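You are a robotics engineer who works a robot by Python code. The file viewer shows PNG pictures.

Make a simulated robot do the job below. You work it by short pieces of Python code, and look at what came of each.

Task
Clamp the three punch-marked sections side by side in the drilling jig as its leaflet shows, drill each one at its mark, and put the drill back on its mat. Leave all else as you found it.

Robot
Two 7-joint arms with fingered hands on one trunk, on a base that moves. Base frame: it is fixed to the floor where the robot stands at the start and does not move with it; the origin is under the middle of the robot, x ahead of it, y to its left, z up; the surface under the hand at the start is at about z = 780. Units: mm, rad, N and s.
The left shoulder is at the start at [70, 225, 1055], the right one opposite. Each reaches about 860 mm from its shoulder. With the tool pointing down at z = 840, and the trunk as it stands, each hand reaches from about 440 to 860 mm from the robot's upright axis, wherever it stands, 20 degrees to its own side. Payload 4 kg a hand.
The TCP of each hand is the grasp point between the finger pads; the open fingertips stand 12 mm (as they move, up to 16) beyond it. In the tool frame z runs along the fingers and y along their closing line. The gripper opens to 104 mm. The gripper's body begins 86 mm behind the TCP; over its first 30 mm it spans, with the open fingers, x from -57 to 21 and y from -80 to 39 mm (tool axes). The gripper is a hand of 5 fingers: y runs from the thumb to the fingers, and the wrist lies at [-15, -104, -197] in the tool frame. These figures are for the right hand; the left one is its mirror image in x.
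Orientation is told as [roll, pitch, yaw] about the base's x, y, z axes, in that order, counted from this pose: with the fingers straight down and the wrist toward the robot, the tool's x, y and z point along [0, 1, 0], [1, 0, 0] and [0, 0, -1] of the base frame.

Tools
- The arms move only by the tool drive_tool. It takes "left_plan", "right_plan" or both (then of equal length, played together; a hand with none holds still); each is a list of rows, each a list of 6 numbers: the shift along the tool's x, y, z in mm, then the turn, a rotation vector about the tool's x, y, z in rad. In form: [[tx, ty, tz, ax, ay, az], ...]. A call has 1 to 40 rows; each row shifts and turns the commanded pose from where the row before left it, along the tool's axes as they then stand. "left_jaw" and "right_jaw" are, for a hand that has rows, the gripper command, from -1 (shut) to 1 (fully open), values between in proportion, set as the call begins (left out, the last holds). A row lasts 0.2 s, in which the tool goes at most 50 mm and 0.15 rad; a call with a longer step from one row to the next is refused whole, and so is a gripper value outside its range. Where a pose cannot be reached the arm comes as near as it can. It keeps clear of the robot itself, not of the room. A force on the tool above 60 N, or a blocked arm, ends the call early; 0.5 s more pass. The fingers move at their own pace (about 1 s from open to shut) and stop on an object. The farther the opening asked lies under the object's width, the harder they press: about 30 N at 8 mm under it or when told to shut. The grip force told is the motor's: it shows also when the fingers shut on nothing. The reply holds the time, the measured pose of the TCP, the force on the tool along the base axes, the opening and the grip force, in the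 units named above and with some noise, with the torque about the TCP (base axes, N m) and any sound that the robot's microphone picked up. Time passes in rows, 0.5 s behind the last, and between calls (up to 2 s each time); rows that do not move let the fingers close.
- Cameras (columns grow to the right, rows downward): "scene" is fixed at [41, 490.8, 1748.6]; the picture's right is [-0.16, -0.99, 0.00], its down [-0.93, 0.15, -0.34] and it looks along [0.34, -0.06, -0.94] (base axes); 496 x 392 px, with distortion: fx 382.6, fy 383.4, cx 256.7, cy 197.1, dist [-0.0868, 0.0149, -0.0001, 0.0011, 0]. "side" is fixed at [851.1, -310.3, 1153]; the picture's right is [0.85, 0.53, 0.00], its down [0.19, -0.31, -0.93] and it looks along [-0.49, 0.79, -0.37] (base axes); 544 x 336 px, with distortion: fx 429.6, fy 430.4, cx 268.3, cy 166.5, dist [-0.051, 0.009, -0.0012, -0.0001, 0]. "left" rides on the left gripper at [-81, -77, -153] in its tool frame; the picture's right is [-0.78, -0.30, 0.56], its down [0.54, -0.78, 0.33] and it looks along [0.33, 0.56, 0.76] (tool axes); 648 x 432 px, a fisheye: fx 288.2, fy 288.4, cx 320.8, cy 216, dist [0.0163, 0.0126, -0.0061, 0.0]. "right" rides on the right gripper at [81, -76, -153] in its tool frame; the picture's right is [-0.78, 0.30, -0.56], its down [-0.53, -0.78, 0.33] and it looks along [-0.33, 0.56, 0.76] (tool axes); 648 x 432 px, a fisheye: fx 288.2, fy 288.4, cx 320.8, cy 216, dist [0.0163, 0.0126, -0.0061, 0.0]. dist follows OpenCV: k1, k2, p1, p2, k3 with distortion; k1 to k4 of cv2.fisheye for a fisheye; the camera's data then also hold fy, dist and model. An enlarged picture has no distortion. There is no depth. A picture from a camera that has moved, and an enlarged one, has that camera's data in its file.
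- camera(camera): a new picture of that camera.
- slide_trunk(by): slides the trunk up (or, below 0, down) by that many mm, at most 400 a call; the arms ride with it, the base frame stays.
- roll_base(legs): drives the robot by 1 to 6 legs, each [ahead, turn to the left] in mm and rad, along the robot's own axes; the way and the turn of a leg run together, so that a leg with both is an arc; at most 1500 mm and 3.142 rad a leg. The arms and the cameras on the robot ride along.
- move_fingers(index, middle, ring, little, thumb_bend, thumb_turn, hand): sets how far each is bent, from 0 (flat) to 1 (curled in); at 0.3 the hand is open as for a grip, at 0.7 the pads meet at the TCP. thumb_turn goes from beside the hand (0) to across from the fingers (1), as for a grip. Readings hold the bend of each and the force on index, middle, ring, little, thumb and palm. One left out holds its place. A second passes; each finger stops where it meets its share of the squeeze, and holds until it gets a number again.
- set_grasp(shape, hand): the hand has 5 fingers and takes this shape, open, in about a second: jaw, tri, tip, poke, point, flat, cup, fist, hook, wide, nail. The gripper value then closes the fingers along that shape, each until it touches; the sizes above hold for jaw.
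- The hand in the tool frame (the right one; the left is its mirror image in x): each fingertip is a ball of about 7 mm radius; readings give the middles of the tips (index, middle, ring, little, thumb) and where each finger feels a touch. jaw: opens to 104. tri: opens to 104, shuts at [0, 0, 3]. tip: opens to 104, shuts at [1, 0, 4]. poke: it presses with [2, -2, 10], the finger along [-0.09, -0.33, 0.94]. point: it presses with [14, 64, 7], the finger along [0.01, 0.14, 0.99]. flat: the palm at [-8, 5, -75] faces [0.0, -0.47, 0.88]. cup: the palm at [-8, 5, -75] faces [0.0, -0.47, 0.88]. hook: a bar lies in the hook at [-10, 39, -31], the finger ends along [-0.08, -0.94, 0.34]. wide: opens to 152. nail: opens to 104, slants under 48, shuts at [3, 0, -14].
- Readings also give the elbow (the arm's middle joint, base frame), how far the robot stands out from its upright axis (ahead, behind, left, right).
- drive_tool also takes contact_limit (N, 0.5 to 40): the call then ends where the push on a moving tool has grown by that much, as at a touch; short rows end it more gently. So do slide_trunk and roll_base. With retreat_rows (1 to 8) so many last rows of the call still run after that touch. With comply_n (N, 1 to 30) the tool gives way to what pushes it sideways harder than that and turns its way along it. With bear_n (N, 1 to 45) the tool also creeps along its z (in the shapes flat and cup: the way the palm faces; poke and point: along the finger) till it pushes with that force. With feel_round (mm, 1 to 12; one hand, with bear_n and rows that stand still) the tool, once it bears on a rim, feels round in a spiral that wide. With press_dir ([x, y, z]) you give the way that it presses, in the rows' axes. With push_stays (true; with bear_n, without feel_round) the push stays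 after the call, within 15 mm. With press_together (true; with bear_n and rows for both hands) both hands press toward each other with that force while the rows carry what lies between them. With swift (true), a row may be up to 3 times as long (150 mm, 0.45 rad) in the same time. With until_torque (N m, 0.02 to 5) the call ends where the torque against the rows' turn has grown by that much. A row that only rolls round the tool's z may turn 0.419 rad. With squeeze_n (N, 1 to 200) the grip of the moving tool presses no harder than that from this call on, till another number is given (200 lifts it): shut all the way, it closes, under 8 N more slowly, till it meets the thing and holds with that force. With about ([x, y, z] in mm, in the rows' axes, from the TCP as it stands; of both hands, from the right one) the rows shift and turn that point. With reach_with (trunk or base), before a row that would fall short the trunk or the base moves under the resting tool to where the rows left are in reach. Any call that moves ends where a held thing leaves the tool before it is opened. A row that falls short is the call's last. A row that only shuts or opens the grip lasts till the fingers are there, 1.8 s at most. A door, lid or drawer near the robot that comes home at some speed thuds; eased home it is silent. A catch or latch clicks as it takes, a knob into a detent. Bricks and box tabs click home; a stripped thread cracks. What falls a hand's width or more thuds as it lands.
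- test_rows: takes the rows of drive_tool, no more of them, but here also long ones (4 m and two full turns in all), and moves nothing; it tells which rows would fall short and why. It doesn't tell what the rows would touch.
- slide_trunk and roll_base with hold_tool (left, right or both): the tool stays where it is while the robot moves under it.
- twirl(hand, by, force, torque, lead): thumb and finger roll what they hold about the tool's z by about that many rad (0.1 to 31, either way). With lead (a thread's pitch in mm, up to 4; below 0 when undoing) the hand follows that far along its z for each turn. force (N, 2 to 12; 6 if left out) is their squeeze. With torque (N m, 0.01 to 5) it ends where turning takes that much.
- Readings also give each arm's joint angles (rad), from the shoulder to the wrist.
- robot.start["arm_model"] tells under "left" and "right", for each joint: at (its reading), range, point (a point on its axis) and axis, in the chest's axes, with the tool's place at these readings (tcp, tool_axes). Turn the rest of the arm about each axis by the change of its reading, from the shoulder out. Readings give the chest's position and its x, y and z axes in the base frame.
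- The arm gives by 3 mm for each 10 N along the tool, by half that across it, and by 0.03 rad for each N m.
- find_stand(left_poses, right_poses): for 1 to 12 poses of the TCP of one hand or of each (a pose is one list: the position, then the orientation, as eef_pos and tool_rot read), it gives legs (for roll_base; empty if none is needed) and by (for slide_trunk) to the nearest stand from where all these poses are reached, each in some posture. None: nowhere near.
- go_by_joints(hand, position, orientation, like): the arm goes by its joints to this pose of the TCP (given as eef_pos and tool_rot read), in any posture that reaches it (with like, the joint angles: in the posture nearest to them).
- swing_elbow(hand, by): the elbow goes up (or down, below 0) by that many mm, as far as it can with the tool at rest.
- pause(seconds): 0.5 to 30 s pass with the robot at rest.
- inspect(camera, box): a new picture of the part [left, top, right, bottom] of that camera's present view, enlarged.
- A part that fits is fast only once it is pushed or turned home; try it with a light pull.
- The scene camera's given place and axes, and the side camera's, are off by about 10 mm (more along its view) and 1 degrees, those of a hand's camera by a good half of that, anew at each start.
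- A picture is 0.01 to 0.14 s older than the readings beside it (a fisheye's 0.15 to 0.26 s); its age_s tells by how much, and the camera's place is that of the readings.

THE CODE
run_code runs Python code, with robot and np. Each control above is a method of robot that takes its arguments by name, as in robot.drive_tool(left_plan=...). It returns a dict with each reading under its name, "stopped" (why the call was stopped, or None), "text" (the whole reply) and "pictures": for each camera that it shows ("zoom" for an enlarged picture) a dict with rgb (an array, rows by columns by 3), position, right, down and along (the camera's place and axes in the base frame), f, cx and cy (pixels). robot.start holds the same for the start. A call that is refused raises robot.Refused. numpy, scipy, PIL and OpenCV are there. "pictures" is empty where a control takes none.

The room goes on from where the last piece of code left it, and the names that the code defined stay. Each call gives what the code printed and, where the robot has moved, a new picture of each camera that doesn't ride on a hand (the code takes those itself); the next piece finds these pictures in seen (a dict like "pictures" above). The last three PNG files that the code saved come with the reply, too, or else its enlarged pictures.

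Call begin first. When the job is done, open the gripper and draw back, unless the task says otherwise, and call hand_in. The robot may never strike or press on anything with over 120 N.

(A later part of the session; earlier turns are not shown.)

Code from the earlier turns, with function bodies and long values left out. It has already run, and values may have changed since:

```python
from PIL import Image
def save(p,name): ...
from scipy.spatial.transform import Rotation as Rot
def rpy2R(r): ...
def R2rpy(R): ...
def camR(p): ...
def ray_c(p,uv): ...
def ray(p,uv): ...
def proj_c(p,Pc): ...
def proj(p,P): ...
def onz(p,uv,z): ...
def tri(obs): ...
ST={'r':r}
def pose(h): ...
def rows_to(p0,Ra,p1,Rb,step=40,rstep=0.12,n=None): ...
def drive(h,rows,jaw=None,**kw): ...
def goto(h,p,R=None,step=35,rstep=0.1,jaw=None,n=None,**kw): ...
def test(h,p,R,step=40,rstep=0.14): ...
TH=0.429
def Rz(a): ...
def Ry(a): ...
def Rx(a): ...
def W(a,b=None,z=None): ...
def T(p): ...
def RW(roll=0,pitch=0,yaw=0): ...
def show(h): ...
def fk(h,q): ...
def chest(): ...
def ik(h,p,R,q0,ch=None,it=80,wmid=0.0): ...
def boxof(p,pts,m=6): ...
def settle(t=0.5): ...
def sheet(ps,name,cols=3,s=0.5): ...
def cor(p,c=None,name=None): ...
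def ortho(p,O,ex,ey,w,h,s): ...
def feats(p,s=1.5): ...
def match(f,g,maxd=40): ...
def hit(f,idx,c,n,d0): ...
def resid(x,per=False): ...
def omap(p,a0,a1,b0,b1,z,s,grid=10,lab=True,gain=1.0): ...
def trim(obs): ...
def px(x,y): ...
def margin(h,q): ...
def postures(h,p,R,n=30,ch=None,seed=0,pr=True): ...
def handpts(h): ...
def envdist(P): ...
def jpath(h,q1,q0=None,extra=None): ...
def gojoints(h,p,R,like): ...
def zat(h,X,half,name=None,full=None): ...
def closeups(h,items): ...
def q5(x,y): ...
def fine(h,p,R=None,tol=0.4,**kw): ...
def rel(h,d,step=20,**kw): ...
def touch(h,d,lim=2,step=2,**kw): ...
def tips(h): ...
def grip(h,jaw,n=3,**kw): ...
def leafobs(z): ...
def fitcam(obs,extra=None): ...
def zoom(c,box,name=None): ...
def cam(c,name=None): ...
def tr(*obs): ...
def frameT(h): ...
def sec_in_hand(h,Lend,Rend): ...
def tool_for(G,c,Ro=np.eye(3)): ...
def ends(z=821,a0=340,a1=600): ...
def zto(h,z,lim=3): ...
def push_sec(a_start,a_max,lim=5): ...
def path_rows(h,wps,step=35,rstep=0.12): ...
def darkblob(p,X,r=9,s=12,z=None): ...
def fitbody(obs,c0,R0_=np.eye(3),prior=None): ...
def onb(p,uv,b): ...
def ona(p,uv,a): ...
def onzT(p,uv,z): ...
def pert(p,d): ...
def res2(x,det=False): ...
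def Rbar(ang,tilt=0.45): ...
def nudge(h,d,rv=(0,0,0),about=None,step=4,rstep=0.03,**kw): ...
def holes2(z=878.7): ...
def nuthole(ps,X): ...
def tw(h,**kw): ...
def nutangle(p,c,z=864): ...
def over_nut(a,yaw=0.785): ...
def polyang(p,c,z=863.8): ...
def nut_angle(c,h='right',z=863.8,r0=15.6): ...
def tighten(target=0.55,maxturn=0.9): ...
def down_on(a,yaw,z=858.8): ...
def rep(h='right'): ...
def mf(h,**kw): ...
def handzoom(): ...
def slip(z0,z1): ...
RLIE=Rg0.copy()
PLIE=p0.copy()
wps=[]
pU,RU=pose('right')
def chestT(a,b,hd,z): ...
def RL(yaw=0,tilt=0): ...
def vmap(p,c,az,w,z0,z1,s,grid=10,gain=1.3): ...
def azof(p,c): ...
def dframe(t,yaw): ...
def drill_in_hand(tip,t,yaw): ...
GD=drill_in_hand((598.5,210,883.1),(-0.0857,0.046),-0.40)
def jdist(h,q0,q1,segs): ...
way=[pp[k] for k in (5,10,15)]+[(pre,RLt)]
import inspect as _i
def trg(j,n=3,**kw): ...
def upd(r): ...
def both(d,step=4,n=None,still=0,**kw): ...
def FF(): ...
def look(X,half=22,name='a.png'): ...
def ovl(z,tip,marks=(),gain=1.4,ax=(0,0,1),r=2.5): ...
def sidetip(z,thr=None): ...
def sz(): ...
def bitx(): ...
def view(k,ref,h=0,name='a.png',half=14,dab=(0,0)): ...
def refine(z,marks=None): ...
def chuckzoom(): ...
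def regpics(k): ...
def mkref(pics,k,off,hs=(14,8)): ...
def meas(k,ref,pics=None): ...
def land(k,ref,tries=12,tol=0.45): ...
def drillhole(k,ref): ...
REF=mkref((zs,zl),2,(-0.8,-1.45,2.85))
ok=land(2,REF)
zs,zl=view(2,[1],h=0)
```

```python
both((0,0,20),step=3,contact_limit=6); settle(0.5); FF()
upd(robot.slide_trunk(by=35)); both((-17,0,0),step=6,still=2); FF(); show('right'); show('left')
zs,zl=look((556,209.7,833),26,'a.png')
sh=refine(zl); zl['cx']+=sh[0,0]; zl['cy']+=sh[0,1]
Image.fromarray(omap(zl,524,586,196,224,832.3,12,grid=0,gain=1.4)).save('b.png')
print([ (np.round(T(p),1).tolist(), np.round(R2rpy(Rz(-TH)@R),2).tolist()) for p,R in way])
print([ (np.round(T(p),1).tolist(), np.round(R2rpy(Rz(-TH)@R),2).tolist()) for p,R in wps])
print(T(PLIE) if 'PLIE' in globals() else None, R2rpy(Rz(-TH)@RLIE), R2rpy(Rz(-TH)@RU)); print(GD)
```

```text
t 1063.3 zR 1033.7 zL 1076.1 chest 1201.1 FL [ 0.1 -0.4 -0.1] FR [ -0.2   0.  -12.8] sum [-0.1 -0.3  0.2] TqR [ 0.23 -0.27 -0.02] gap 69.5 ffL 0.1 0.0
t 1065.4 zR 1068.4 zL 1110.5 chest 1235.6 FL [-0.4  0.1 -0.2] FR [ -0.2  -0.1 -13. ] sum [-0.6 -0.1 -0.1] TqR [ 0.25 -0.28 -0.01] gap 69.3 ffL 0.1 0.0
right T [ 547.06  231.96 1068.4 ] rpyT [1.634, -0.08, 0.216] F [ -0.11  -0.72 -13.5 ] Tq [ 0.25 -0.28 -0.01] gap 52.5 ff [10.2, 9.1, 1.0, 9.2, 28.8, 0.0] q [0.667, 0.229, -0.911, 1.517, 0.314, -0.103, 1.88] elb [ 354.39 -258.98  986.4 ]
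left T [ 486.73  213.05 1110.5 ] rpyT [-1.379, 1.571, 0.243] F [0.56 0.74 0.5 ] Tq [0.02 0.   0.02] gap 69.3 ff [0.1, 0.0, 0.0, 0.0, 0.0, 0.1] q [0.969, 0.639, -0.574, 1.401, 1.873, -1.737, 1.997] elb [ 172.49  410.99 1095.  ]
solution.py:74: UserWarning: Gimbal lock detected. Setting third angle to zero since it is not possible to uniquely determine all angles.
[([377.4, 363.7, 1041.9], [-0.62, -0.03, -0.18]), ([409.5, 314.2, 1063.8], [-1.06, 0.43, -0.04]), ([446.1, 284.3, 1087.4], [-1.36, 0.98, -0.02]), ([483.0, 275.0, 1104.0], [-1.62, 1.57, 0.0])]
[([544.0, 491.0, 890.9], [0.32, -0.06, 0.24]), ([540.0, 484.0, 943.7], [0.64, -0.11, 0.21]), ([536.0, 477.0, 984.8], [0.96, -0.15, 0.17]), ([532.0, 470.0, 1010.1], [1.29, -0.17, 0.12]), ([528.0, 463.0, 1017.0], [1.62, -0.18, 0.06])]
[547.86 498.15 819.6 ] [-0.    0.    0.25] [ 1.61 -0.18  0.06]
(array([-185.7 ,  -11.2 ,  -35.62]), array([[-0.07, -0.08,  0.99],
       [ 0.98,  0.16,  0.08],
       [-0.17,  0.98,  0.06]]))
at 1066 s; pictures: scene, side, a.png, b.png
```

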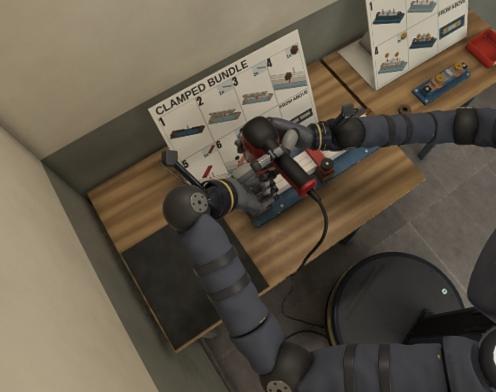

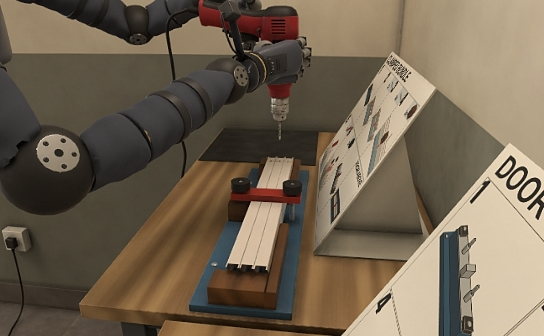

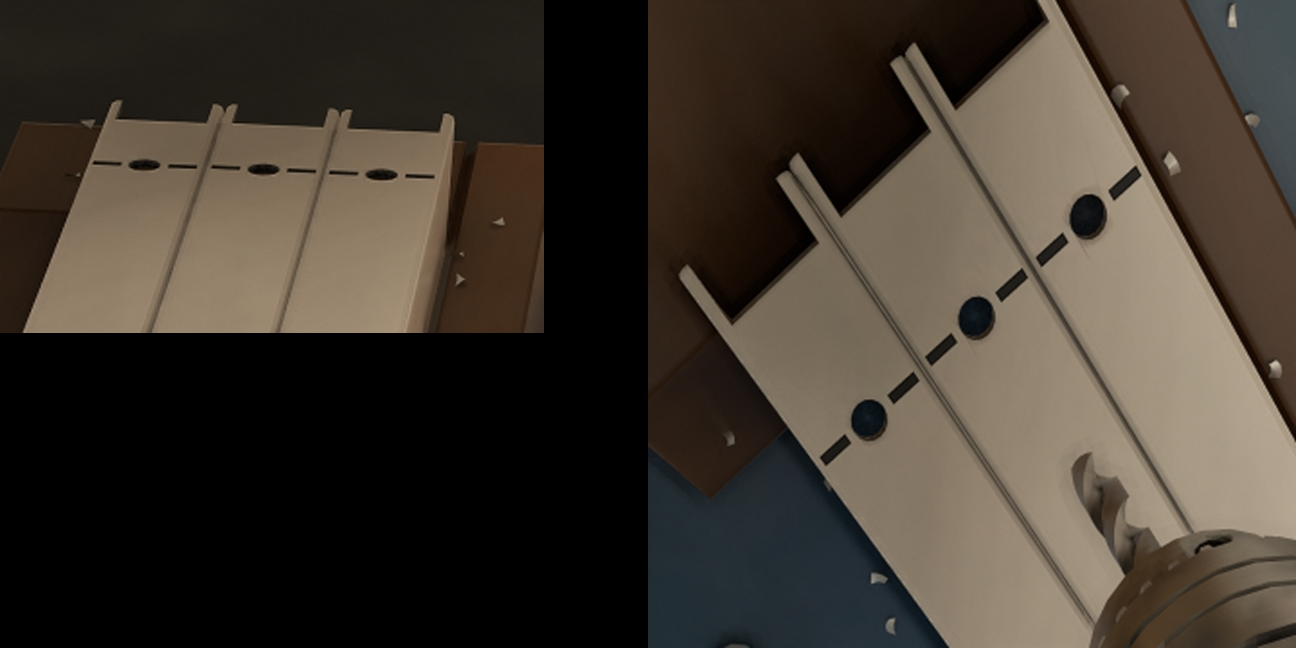

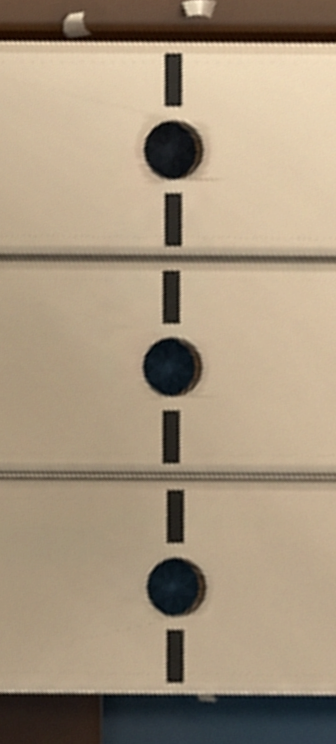

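```python
trg(1.0,n=4,squeeze_n=200)
hzB=handzoom()
r=rel('left',(-3.5,65,0),step=8,contact_limit=3); show('left'); print(slip(hzB,handzoom()))
back=[(p+np.array([0,0,5.]),R) for p,R in way[:-1][::-1]]+[(W(350,430,1045),RW(0,-0.2,-0.5))]
rows=path_rows('left',back,step=30,rstep=0.11); print(len(rows)); print(robot.test_rows(left_plan=rows)['text'])
sheet([cam('left'),cam('right')],'a.png',2,1.0)
```

```text
jaw 1.0 gap 96.8 gf 0.1 ff [0.1, 0.0, 0.1, 0.0, 0.1, 0.1] touch None bend [0.31, 0.93, 0.95, 0.96, 0.32, 0.97]
   tips [[487.5, 211.0, 1052.6], [487.0, 211.1, 1171.5]] FL [ 0.04  0.23 -0.02] FR [  0.1   -0.17 -13.22] TqR [ 0.29 -0.29 -0.01]
left T [ 483.45  276.57 1110.9 ] rpyT [1.725, 1.569, -2.937] F [-0.1   0.27  0.2 ] Tq [-0.03 -0.01 -0.03] gap 96.8 ff [0.0, 0.0, 0.1, 0.0, 0.1, 0.0] q [1.012, 0.684, -0.555, 1.229, 1.885, -1.845, 1.852] elb [ 168.12  424.76 1109.4 ]
[(0, 1, 0.99), (1, 1, 0.98), (0, 0, 0.94)]
25
every row is in reach
left fingertips at the last pose, as now bent (base frame): [[197.0, 534.0, 1054.0], [127.0, 548.0, 1089.0], [124.0, 564.0, 1097.0], [122.0, 575.0, 1103.0], [82.0, 542.0, 1030.0]]
at 1072 s; pictures: scene, side, a.png
```

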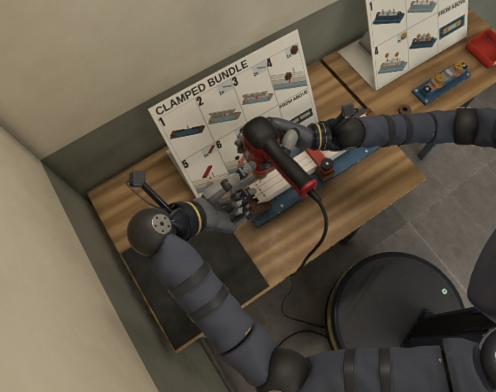

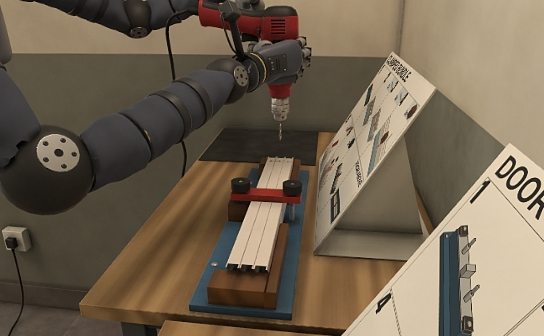

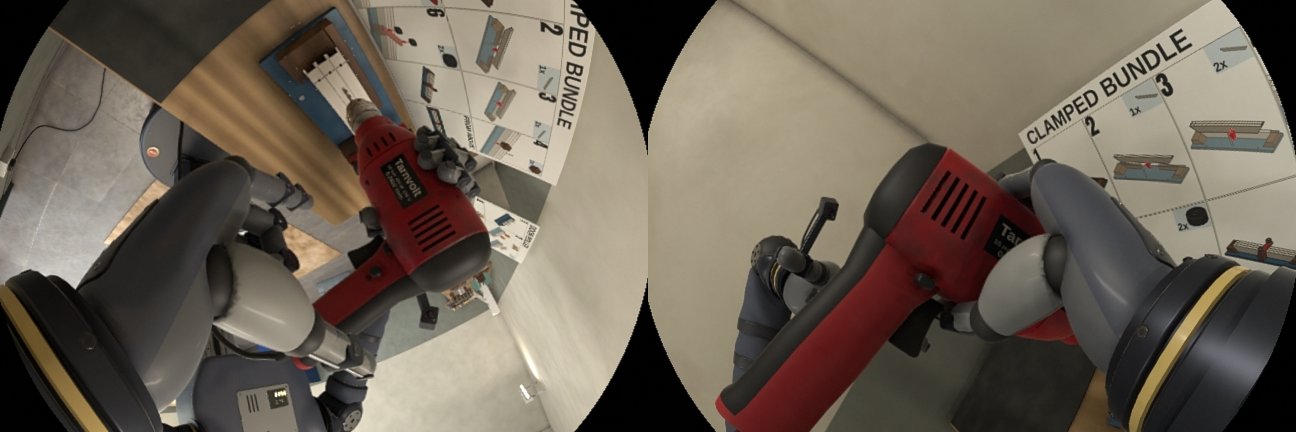

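```python
for i in range(0,len(rows),7):
    r=drive('left',rows[i:i+7]); show('left')
    if r['stopped'] or T(r['left_elbow'])[1]>545: break
print(test('left',W(300,335,1080),RW(0,-0.2,0.1)))
sheet([cam('left'),cam('right')],'a.png',2,1.0)
```

```text
left T [ 438.87  289.7  1090.  ] rpyT [-1.294, 0.887, 0.001] F [-0.01  0.22  0.3 ] Tq [ 0.01  0.04 -0.01] gap 96.8 ff [0.1, 0.0, 0.0, 0.0, 0.0, 0.1] q [0.801, 0.778, -0.393, 1.433, 1.833, -1.696, 1.127] elb [ 117.74  433.62 1082.8 ]
left T [ 400.26  331.   1061.  ] rpyT [-0.914, 0.266, -0.067] F [-0.92  0.64  0.1 ] Tq [-0.01 -0.03  0.  ] gap 96.8 ff [0.0, 0.0, 0.1, 0.0, 0.0, 0.1] q [0.581, 0.895, -0.201, 1.611, 1.761, -1.548, 0.419] elb [  57.76  448.41 1072.4 ]
left T [ 367.77  392.93 1045.5 ] rpyT [-0.361, -0.128, -0.303] F [-0.33  0.48 -0.3 ] Tq [ 0.03 -0.01 -0.02] gap 96.8 ff [0.0, 0.1, 0.0, 0.1, 0.0, 0.1] q [0.319, 1.031, 0.042, 1.777, 1.684, -1.4, -0.237] elb [  -8.79  455.1  1082.5 ]
left T [ 351.45  431.29 1044.1 ] rpyT [0.003, -0.206, -0.496] F [-1.71  0.34  0.4 ] Tq [-0.02  0.02  0.02] gap 96.8 ff [0.0, 0.1, 0.0, 0.1, 0.1, 0.0] q [0.117, 1.054, 0.253, 1.873, 1.614, -1.332, -0.576] elb [ -40.89  452.73 1080.3 ]
left hand would fall short: row 5 (row 5: joint 4 at its end (1 is at the shoulder); short by 8.0 mm and 0.035 rad; the last pose is in reach with the trunk moved by -50.0 mm; with reach_with the robot looks for a place from which the rows are in reach)
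left fingertips at the last pose, as now bent (base frame): [[182.0, 458.0, 1090.0], [117.0, 430.0, 1126.0], [105.0, 442.0, 1133.0], [97.0, 450.0, 1140.0], [82.0, 400.0, 1067.0]]
at 1083 s; pictures: scene, side, a.png
```

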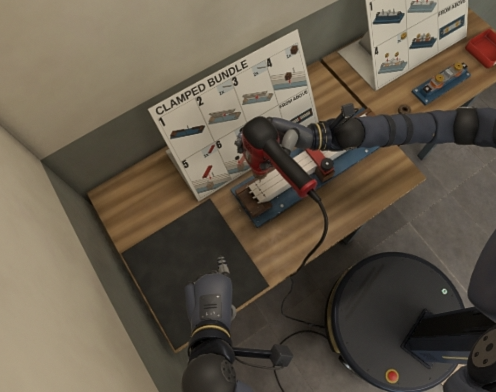

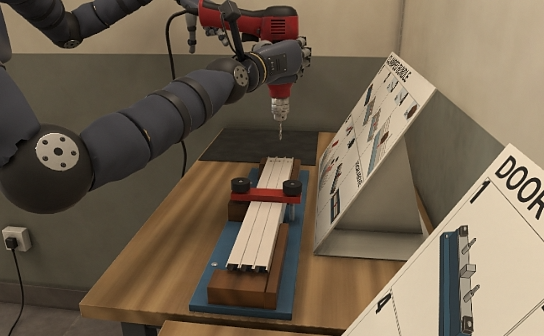

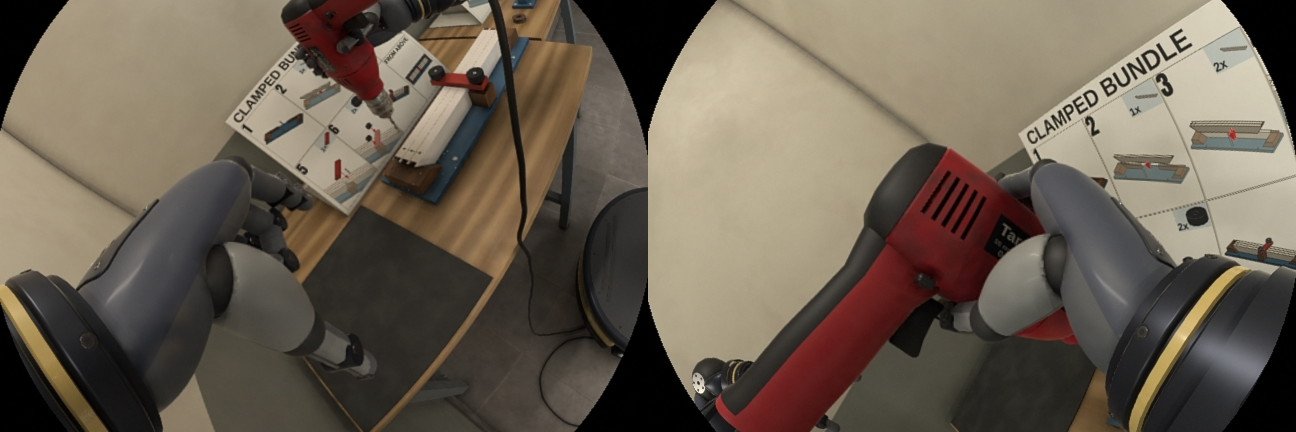

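```python
z1=zat('left',(545,215,815),50); z2=zoom('left',[480,200,648,432]); 
sheet([np.clip(z1['rgb']*1.5,0,255).astype(np.uint8),np.clip(z2['rgb']*1.3,0,255).astype(np.uint8)],'a.png',2,1.0)
pl=cam('left'); ps=cam('scene')
sheet([omap(pl,-100,500,-200,620,0,0.8,grid=100,gain=1.4),omap(ps,-100,500,-200,620,0,0.8,grid=100,gain=1.4)],'b.png',2,1.0)
for z in (1080,1040,1000):
    print(z,test('left',W(315,335,z),RW(0,-0.2,0.0))[:150])
```

```text
1080 every row is in reach
left fingertips at the last pose, as now bent (base frame): [[199.0, 459.0, 1090.0], [131.0, 438.0, 1125.0], [120.0, 451.0, 1133
1040 every row is in reach
left fingertips at the last pose, as now bent (base frame): [[199.0, 459.0, 1050.0], [131.0, 438.0, 1085.0], [120.0, 451.0, 1093
1000 every row is in reach
left fingertips at the last pose, as now bent (base frame): [[198.0, 459.0, 1010.0], [131.0, 438.0, 1045.0], [120.0, 451.0, 1053
at 1089 s; pictures: scene, side, a.png, b.png
```

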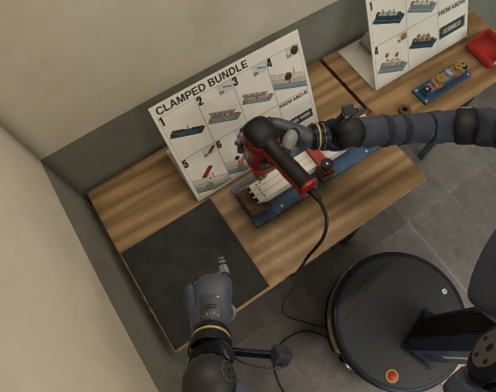

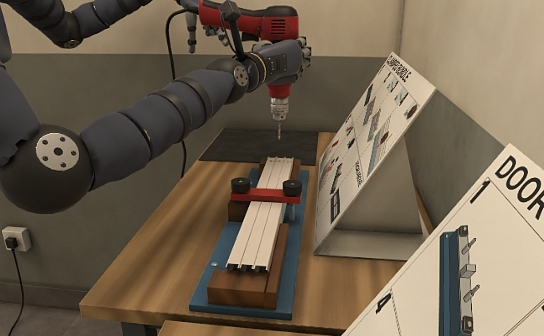

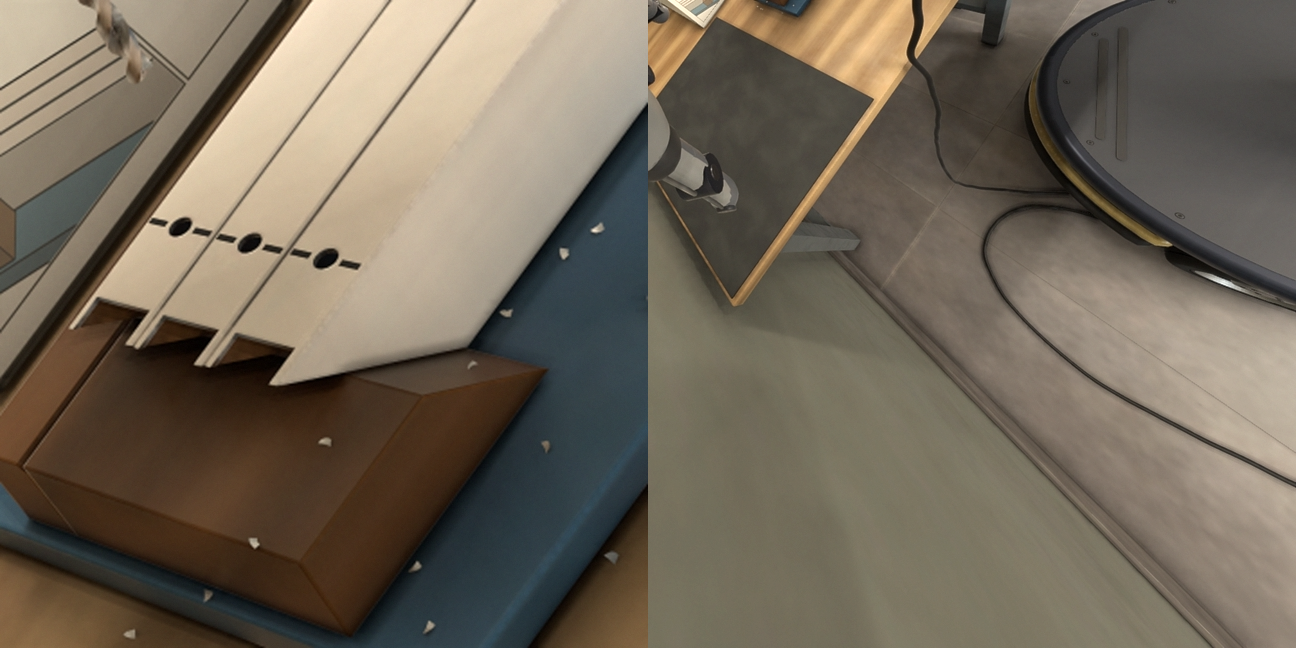

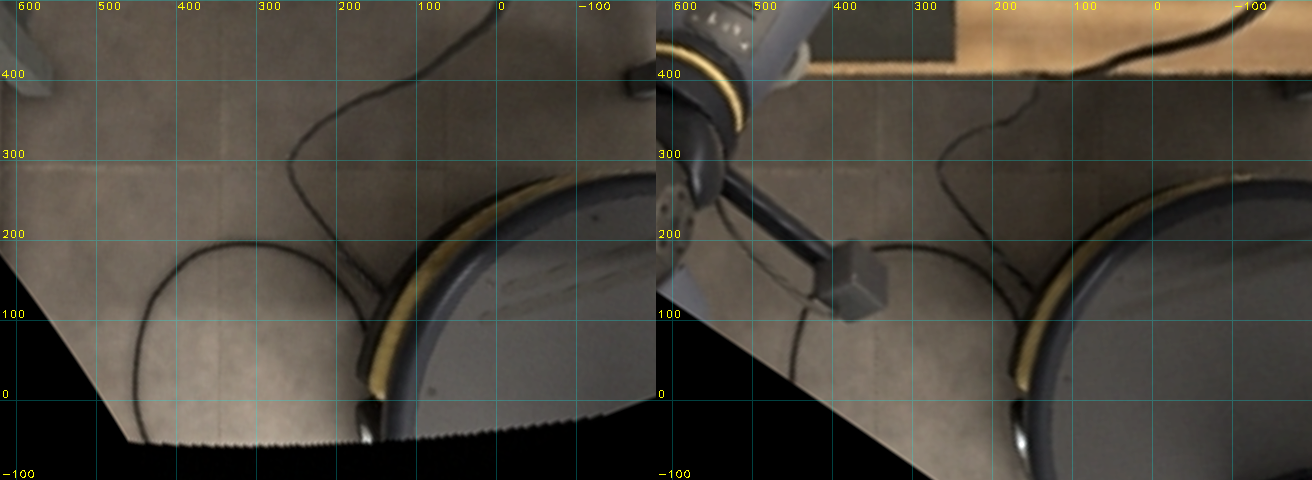

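```python
goto('left',W(315,335,1060),RW(0,-0.2,0.0),step=30); show('left')
upd(robot.slide_trunk(by=50)); show('right')
def rbase():
    x,y,h=ST['r']['robot x, y, heading']; return np.array([x,y,0.]),h
def torob(p,R):
    o,h=rbase(); return Rz(-h)@(p-o),Rz(-h)@R
def fromrob(p,R):
    o,h=rbase(); return Rz(h)@p+o,Rz(h)@R
P0r,R0r=torob(*pose('right')); print(P0r,R2rpy(R0r)); print(torob(*pose('left'))[0], torob(np.array(ST['r']['left_elbow']),np.eye(3))[0], ST['r']['stands out'])
def robwp(s):
    p=P0r+(np.array([658,-41,P0r[2]])-P0r)*s; return fromrob(p,Rz(-0.70*s)@R0r)
for s in (0.33,0.66,1.0): print(s,test('right',*robwp(s))[:200])
```

```text
left T [ 314.47  334.83 1061.5 ] rpyT [-0.004, -0.197, -0.003] F [-0.65  0.74  1.  ] Tq [-0.   -0.01  0.  ] gap 96.8 ff [0.1, 0.0, 0.1, 0.0, 0.0, 0.0] q [-0.099, 1.018, 0.377, 2.477, 1.079, -1.36, 0.353] elb [ -76.41  437.09 1067.3 ]
right T [ 545.86  231.74 1116.5 ] rpyT [1.633, -0.08, 0.215] F [  0.75   0.21 -14.1 ] Tq [ 0.28 -0.34 -0.01] gap 52.8 ff [10.0, 9.1, 0.9, 12.2, 31.0, 0.0] q [0.667, 0.23, -0.913, 1.513, 0.311, -0.098, 1.885] elb [ 359.   -261.64 1037.9 ]
[ 605.99  131.62 1116.5 ] [ 1.63 -0.08 -0.08]
[ 414.23  297.29 1112.4 ] [  71.44  508.94 1120.7 ] [670.0, 270.0, 592.0, 361.0]
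0.33 every row is in reach
right fingertips at the last pose, as now bent (base frame): [[483.0, 426.0, 1127.0], [477.0, 423.0, 1109.0], [482.0, 423.0, 1092.0], [492.0, 416.0, 1077.0], [420.0, 396.0, 1115.
0.66 every row is in reach
right fingertips at the last pose, as now bent (base frame): [[537.0, 386.0, 1127.0], [531.0, 385.0, 1109.0], [536.0, 383.0, 1092.0], [544.0, 375.0, 1077.0], [468.0, 372.0, 1115.
1.0 every row is in reach
right fingertips at the last pose, as now bent (base frame): [[591.0, 345.0, 1126.0], [584.0, 346.0, 1109.0], [589.0, 342.0, 1092.0], [594.0, 332.0, 1077.0], [521.0, 347.0, 1115.
at 1095 s; pictures: scene, side
```

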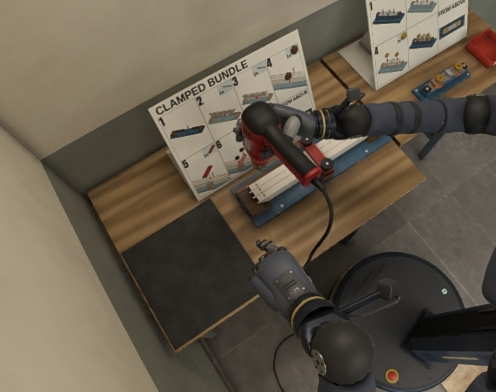

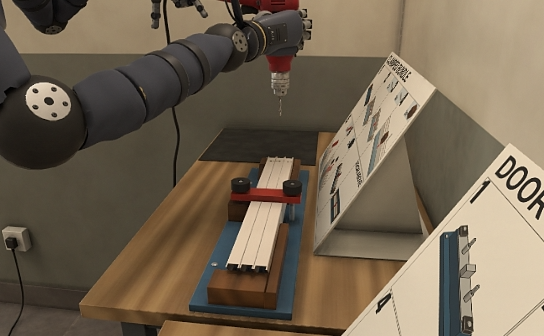

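```python
upd(robot.swing_elbow(hand='left',by=-120)); show('left'); print(ST['r']['stands out'])
hzB=handzoom()
for s in (0.33,0.66):
    r=upd(robot.roll_base(legs=[[0,0.185]])); 
    if r['stopped']: break
    p,R=robwp(s); t=test('right',p,R); print(t[:100])
    if not t.startswith('every'): break
    r=goto('right',p,R,step=12,rstep=0.04); show('right'); print(r['robot x, y, heading'],slip(hzB,handzoom()))
    if r['stopped']: break
sheet([cam('left'),cam('right')],'a.png',2,1.0)
```

```text
left T [ 313.82  334.36 1112.9 ] rpyT [-0.002, -0.196, -0.005] F [0.35 0.28 0.8 ] Tq [-0.03 -0.03  0.01] gap 96.8 ff [0.0, 0.0, 0.1, 0.0, 0.0, 0.1] q [0.23, 0.424, 0.436, 2.475, 0.869, -1.92, -0.024] elb [ 46.13 329.47 999.3 ]
[669.0, 270.0, 442.0, 360.0]
every row is in reach
right fingertips at the last pose, as now bent (base frame): [[386.0, 498.0, 1
right T [ 521.31  280.47 1116.1 ] rpyT [1.629, -0.085, 0.173] F [  0.22   0.23 -13.7 ] Tq [ 0.25 -0.32  0.02] gap 52.2 ff [10.3, 8.3, 1.0, 10.0, 29.0, 0.0] q [0.445, 0.164, -0.639, 1.649, 0.124, -0.243, 1.805] elb [ 328.45 -200.05 1000.2 ]
[34.8, -65.5, 0.912] [(-1, 1, 0.99), (0, 0, 0.97), (0, 0, 0.97)]
every row is in reach
right fingertips at the last pose, as now bent (base frame): [[342.0, 541.0, 1
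right T [ 498.04  339.72 1116.6 ] rpyT [1.633, -0.085, 0.128] F [ -0.44  -0.24 -13.5 ] Tq [ 0.27 -0.3   0.02] gap 52.2 ff [10.3, 8.8, 1.3, 9.6, 29.6, 0.0] q [0.307, 0.03, -0.421, 1.71, -0.068, -0.312, 1.752] elb [ 295.91 -132.71  978.1 ]
[34.2, -60.6, 1.096] [(0, 2, 0.99), (3, 2, 0.93), (1, 0, 0.97)]
at 1109 s; pictures: scene, side, a.png
```

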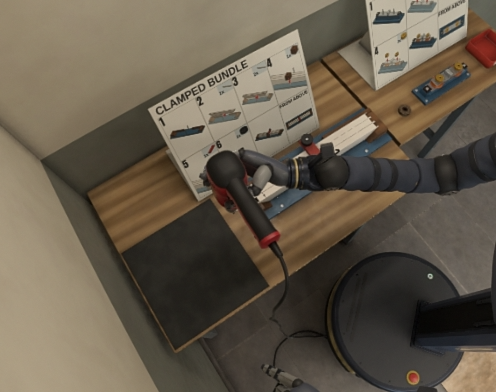

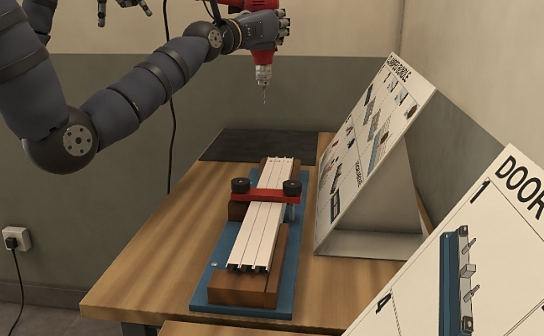

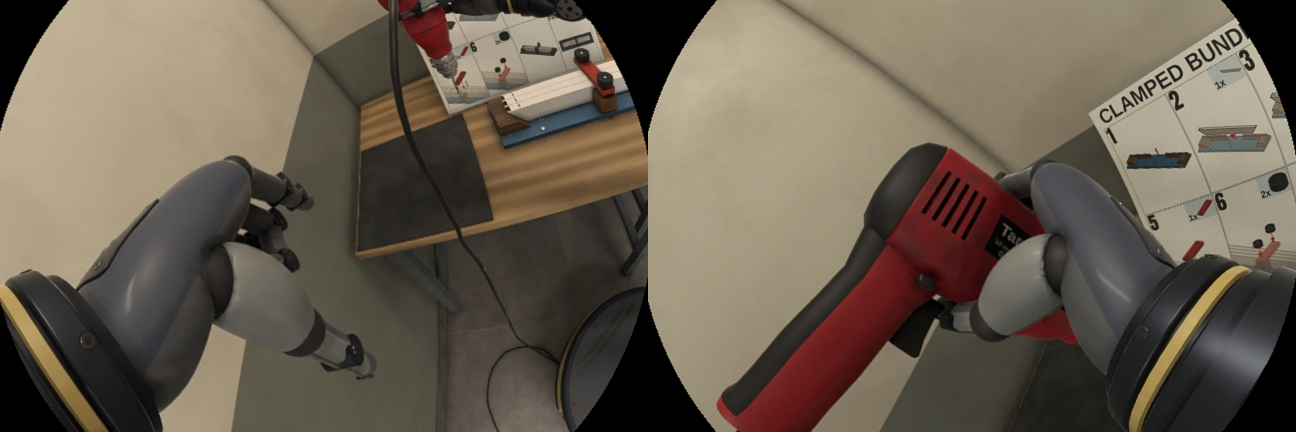

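```python
r=upd(robot.roll_base(legs=[[0,1.279-ST['r']['robot x, y, heading'][2]]]))
p,R=robwp(1.0); t=test('right',p,R); print(t[:100])
r=goto('right',p,R,step=12,rstep=0.04); show('right')
r=upd(robot.roll_base(legs=[[88,0]])); show('right'); show('left'); o,h=rbase(); print(T(o),h-TH,r['chest position'],slip(hzB,handzoom()))
sheet([cam('left'),cam('right')],'a.png',2,1.0)
```

```text
every row is in reach
right fingertips at the last pose, as now bent (base frame): [[296.0, 577.0, 1
  err 3.1 0.005
right T [ 471.96  394.97 1113.8 ] rpyT [1.632, -0.078, 0.065] F [  0.41   1.13 -12.4 ] Tq [ 0.23 -0.35  0.  ] gap 52.3 ff [10.5, 8.8, 0.8, 9.7, 28.9, 0.0] q [0.23, -0.087, -0.271, 1.745, -0.415, -0.346, 1.902] elb [257.18 -73.87 972.6 ]
right T [ 528.76  459.28 1115.2 ] rpyT [1.632, -0.08, 0.065] F [ -0.5    0.12 -13.5 ] Tq [ 0.22 -0.38  0.03] gap 52.3 ff [10.4, 10.7, 0.6, 11.0, 29.6, 0.1] q [0.232, -0.087, -0.271, 1.744, -0.414, -0.344, 1.902] elb [315.3   -7.87 975.1 ]
left T [ 113.13  501.92 1112.3 ] rpyT [-0.001, -0.198, 0.547] F [-0.09  0.04 -0.1 ] Tq [-0.02 -0.01 -0.03] gap 96.8 ff [0.0, 0.1, 0.0, 0.0, 0.1, 0.1] q [0.229, 0.428, 0.436, 2.473, 0.871, -1.92, -0.023] elb [-113.52  354.99 1005.  ]
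[64.05 -6.86  0.  ] 0.849 [60.3, 22.7, 1286.7] [(1, -1, 0.98), (0, -2, 0.92), (0, 0, 0.94)]
at 1118 s; pictures: scene, side, a.png
```

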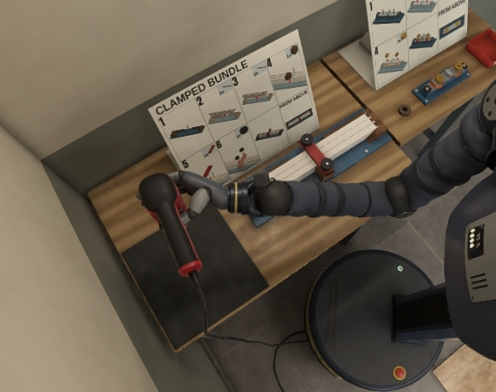

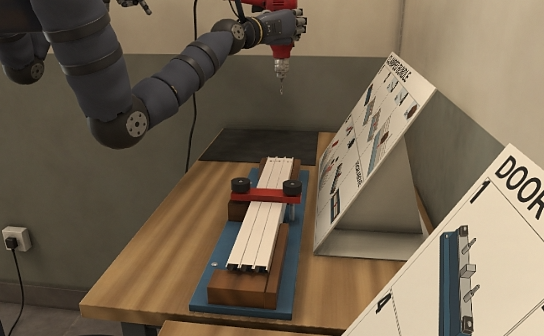

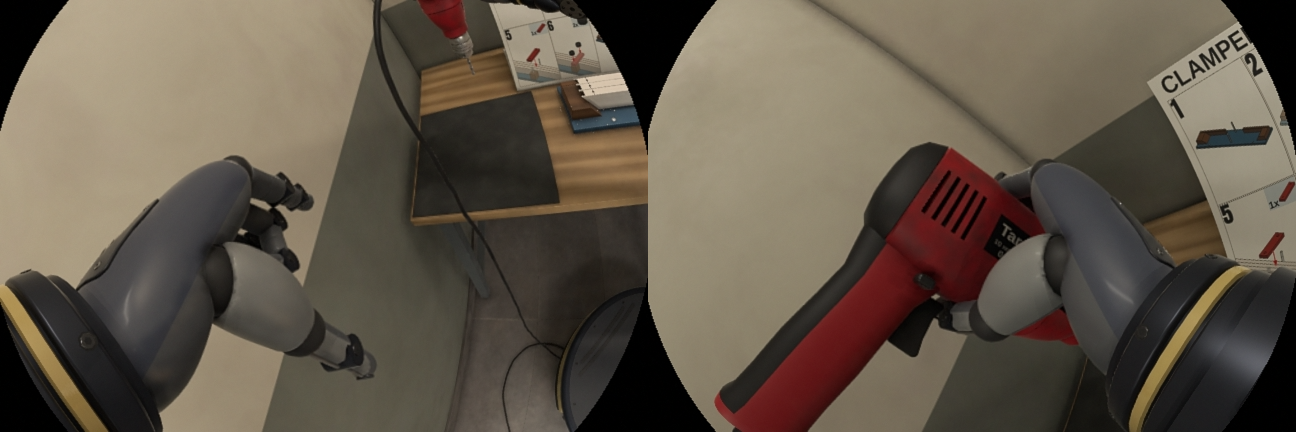

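```python
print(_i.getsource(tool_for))
phi=0.12
u=np.array([np.cos(phi),0,np.sin(phi)]); w=np.array([0,1.,0]); RD=np.array([u,np.cross(w,u),w]).T
PE,RE=tool_for(GD,(551,317,814),RD); print(T(PE),R2rpy(Rz(-TH)@RE))
p0,R0=pose('right'); rv=Rot.from_matrix(R0.T@RE).as_rotvec()
def dpts(p,R):
    tip=p+R@GD[0]; D=R@GD[1]
    return np.round(T(tip)),np.round(T(tip+D@[0,0,263])),np.round(T(tip+D@[-160,0,235]))
lay=[]
for s,z in zip((0.2,0.4,0.6,0.8,1.0),(1095,1065,1025,975,925)):
    R=R0@Rot.from_rotvec(rv*s).as_matrix(); p=p0+(PE-p0)*s; p[2]=z; lay.append((p,R)); print(np.round(T(p)),np.round(R2rpy(Rz(-TH)@R),2),dpts(p,R),'cam',np.round(T(p+R@[81,-76,-153])))
rows=path_rows('right',lay,step=30,rstep=0.07); print(len(rows)); print(robot.test_rows(right_plan=rows)['text'])
rows2=path_rows('right',lay+[(PE,RE)],step=30,rstep=0.12); print(robot.test_rows(right_plan=rows2)['text'])
```

```text
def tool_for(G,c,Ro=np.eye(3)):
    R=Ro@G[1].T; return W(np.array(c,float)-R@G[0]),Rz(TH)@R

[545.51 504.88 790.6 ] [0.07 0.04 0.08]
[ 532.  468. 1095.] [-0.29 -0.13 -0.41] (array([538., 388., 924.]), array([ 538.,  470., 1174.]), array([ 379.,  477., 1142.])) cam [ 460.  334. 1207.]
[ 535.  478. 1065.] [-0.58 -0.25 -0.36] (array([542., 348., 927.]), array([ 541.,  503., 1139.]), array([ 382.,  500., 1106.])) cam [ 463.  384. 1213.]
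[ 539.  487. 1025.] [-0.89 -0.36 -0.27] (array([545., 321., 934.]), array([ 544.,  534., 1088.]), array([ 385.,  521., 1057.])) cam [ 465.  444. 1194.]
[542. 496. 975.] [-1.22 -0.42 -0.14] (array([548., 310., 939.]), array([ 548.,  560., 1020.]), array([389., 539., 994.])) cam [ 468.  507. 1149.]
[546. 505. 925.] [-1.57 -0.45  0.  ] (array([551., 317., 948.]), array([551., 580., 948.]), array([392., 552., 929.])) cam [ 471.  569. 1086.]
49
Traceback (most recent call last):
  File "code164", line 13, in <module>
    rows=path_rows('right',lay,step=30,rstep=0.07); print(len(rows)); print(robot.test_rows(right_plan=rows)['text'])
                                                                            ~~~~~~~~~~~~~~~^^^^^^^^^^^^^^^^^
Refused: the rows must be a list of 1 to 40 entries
at 1118 s; pictures: none, as the robot has not moved
```

```python
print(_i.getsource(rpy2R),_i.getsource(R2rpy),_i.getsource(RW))
R0=np.array([[0,1,0],[1,0,0],[0,0,-1.]]).T
show('right'); 
pc=cam('right'); p_,R_=pose('right'); print(R_.T@(np.array(pc['position'])-p_))
pa,Ra_=pose('right'); rv=Rot.from_matrix(Ra_.T@RE).as_rotvec()
lay=[]
for s,z in zip((0.2,0.4,0.6,0.8,1.0),(1095,1065,1025,975,925)):
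    R=Ra_@Rot.from_rotvec(rv*s).as_matrix(); p=pa+(PE-pa)*s; p[2]=z; lay.append((p,R)); print(np.round(T(p)),np.round(R2rpy(Rz(-TH)@R),2),dpts(p,R),'cam',np.round(T(p+R@[81,-76,-153])))
rows=path_rows('right',lay,step=30,rstep=0.07); print(len(rows)); print(robot.test_rows(right_plan=rows)['text'])
rows2=path_rows('right',lay+[(PE,RE)],step=30,rstep=0.12); print(robot.test_rows(right_plan=rows2)['text'])
```

```text
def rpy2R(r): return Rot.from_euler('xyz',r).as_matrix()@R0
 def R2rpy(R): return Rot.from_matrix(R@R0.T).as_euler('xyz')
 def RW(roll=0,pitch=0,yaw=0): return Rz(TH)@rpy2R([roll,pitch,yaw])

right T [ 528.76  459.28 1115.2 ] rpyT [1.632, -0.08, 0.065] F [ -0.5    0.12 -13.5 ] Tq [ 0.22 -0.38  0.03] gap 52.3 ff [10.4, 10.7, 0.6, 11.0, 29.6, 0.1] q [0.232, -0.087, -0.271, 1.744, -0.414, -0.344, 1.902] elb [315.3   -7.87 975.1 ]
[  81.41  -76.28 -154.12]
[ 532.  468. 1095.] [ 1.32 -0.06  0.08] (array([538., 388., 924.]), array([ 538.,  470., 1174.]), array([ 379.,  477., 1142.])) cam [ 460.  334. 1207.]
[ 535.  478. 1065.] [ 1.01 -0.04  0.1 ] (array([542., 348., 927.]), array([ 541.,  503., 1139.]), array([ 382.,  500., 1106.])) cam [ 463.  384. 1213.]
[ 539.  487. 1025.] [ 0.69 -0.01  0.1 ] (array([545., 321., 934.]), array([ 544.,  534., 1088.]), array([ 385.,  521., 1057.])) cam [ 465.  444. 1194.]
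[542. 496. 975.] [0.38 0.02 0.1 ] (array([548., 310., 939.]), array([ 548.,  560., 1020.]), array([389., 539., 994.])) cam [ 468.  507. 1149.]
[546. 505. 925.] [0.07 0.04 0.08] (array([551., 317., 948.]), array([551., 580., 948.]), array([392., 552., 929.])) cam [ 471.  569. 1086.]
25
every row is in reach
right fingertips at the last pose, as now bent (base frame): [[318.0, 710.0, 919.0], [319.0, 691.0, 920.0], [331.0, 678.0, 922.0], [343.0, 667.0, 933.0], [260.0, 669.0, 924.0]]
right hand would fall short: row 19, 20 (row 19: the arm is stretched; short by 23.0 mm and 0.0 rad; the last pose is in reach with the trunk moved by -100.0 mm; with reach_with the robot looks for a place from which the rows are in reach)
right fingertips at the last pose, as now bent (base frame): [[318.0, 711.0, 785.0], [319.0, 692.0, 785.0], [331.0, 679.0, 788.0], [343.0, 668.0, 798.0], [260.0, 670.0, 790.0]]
at 1122 s; pictures: scene, side
```

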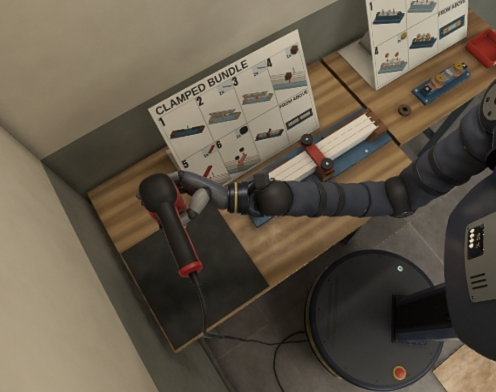

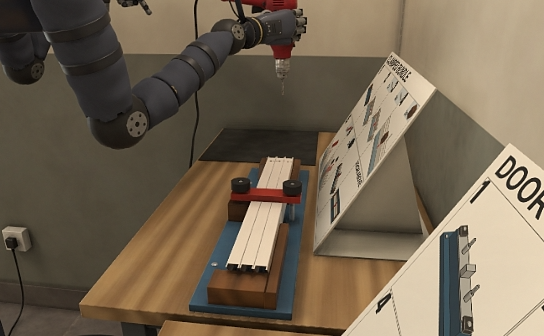

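```python
hzB=handzoom()
for i,(p,R) in enumerate(lay[:3]):
    r=goto('right',p+W(0,-2,0),R,step=12,rstep=0.05); show('right'); print(slip(hzB,handzoom()))
    if r['stopped']: break
sheet([cam('left'),cam('right')],'a.png',2,1.0)
```

```text
right T [ 531.2  466.3 1093.9] rpyT [1.315, -0.057, 0.089] F [ -0.55   0.25 -14.  ] Tq [ 0.25 -0.31 -0.01] gap 52.6 ff [9.5, 10.4, 0.4, 12.0, 30.4, 0.0] q [0.415, 0.169, -0.527, 1.799, -0.311, -0.808, 1.986] elb [408.53 -20.16 997.6 ]
[(-1, 1, 0.99), (0, 2, 0.96), (-1, 1, 0.98)]
  err 2.4 0.006
right T [ 537.51  476.49 1065.6 ] rpyT [1.007, -0.041, 0.095] F [  0.14   1.03 -11.7 ] Tq [ 0.23 -0.32  0.01] gap 52.6 ff [10.7, 10.7, 0.3, 10.4, 30.4, 0.1] q [0.593, 0.215, -0.654, 1.733, -0.145, -1.121, 1.864] elb [ 452.43    5.61 1025.8 ]
[(-1, -1, 0.98), (-1, 0, 0.92), (-2, 0, 0.95)]
  err 2.7 0.004
right T [ 538.43  482.34 1026.3 ] rpyT [0.691, -0.005, 0.1] F [ -0.51   0.56 -12.8 ] Tq [ 0.22 -0.35 -0.01] gap 51.7 ff [10.3, 10.7, 0.2, 8.7, 29.1, 0.0] q [0.756, 0.183, -0.764, 1.573, -0.007, -1.36, 1.751] elb [ 466.61   45.75 1056.5 ]
[(17, 10, 0.87), (-1, -2, 0.86), (-3, -1, 0.82)]
at 1132 s; pictures: scene, side, a.png
```

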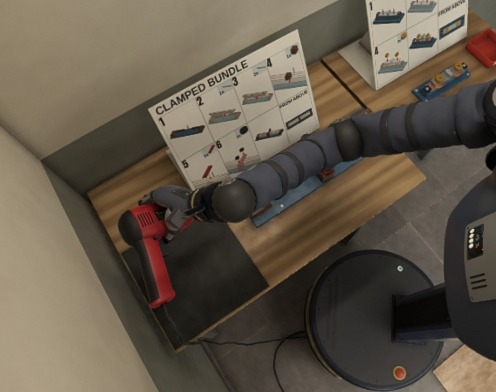

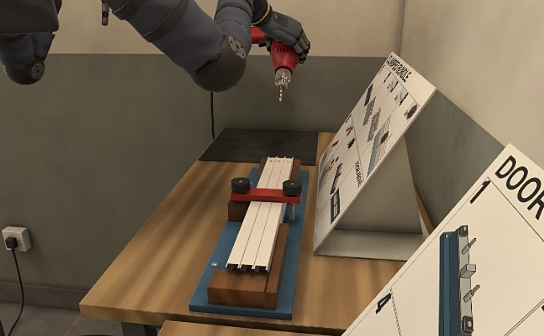

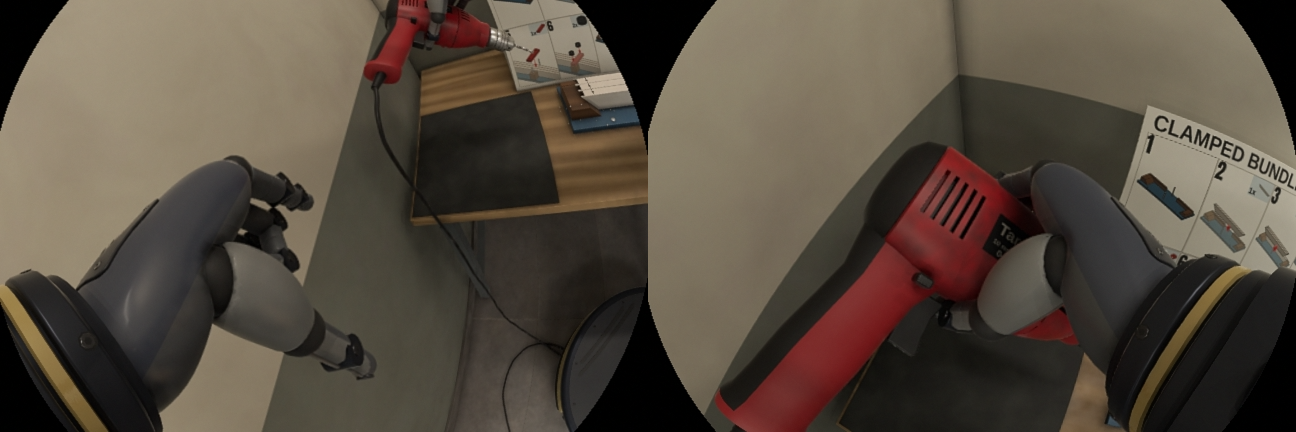

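```python
upd(robot.slide_trunk(by=-70)); show('right')
for (p,R),z in zip(lay[3:],(905,862)):
    p=p+W(0,-2,0); p[2]=z
    r=goto('right',p,R,step=12,rstep=0.05); show('right'); print(slip(hzB,handzoom()))
    if r['stopped']: break
print(ST['r']['chest position'])
pl=cam('left'); pr=cam('right'); ps=cam('scene'); pd=cam('side')
sheet([pl,pr],'a.png',2,1.0)
sheet([zat('left',(510,450,850),190),zat('side',(500,450,850),130)],'b.png',2,1.0)
```

```text
right T [537.8 481.2 957.4] rpyT [0.693, -0.006, 0.1] F [  0.43   0.46 -12.5 ] Tq [ 0.2  -0.28  0.02] gap 53.6 ff [11.6, 10.8, 0.5, 9.6, 31.2, 0.1] q [0.759, 0.192, -0.771, 1.574, 0.0, -1.358, 1.759] elb [470.42  40.6  991.9 ]
  err 2.6 0.002
right T [542.96 496.1  904.1 ] rpyT [0.379, 0.018, 0.097] F [  0.03   0.31 -13.5 ] Tq [ 0.19 -0.28 -0.02] gap 53.6 ff [12.5, 10.9, 0.2, 8.0, 30.3, 0.0] q [0.885, 0.059, -0.831, 1.243, 0.049, -1.461, 1.614] elb [ 458.89   95.69 1017.3 ]
[(-3, -4, 0.9), (-1, -2, 0.83), (-4, -2, 0.83)]
right T [544.57 502.51 862.4 ] rpyT [0.071, 0.048, 0.079] F [  0.79   0.52 -12.2 ] Tq [ 0.08 -0.25 -0.01] gap 52.9 ff [12.4, 10.7, 0.5, 7.8, 30.3, 0.0] q [1.08, -0.113, -0.983, 0.749, 0.187, -1.477, 1.522] elb [ 430.18  155.78 1073.7 ]
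[(-3, -6, 0.96), (-4, -5, 0.87), (-5, -3, 0.97)]
[59.8, 24.1, 1217.0]
at 1144 s; pictures: scene, side, a.png, b.png
```

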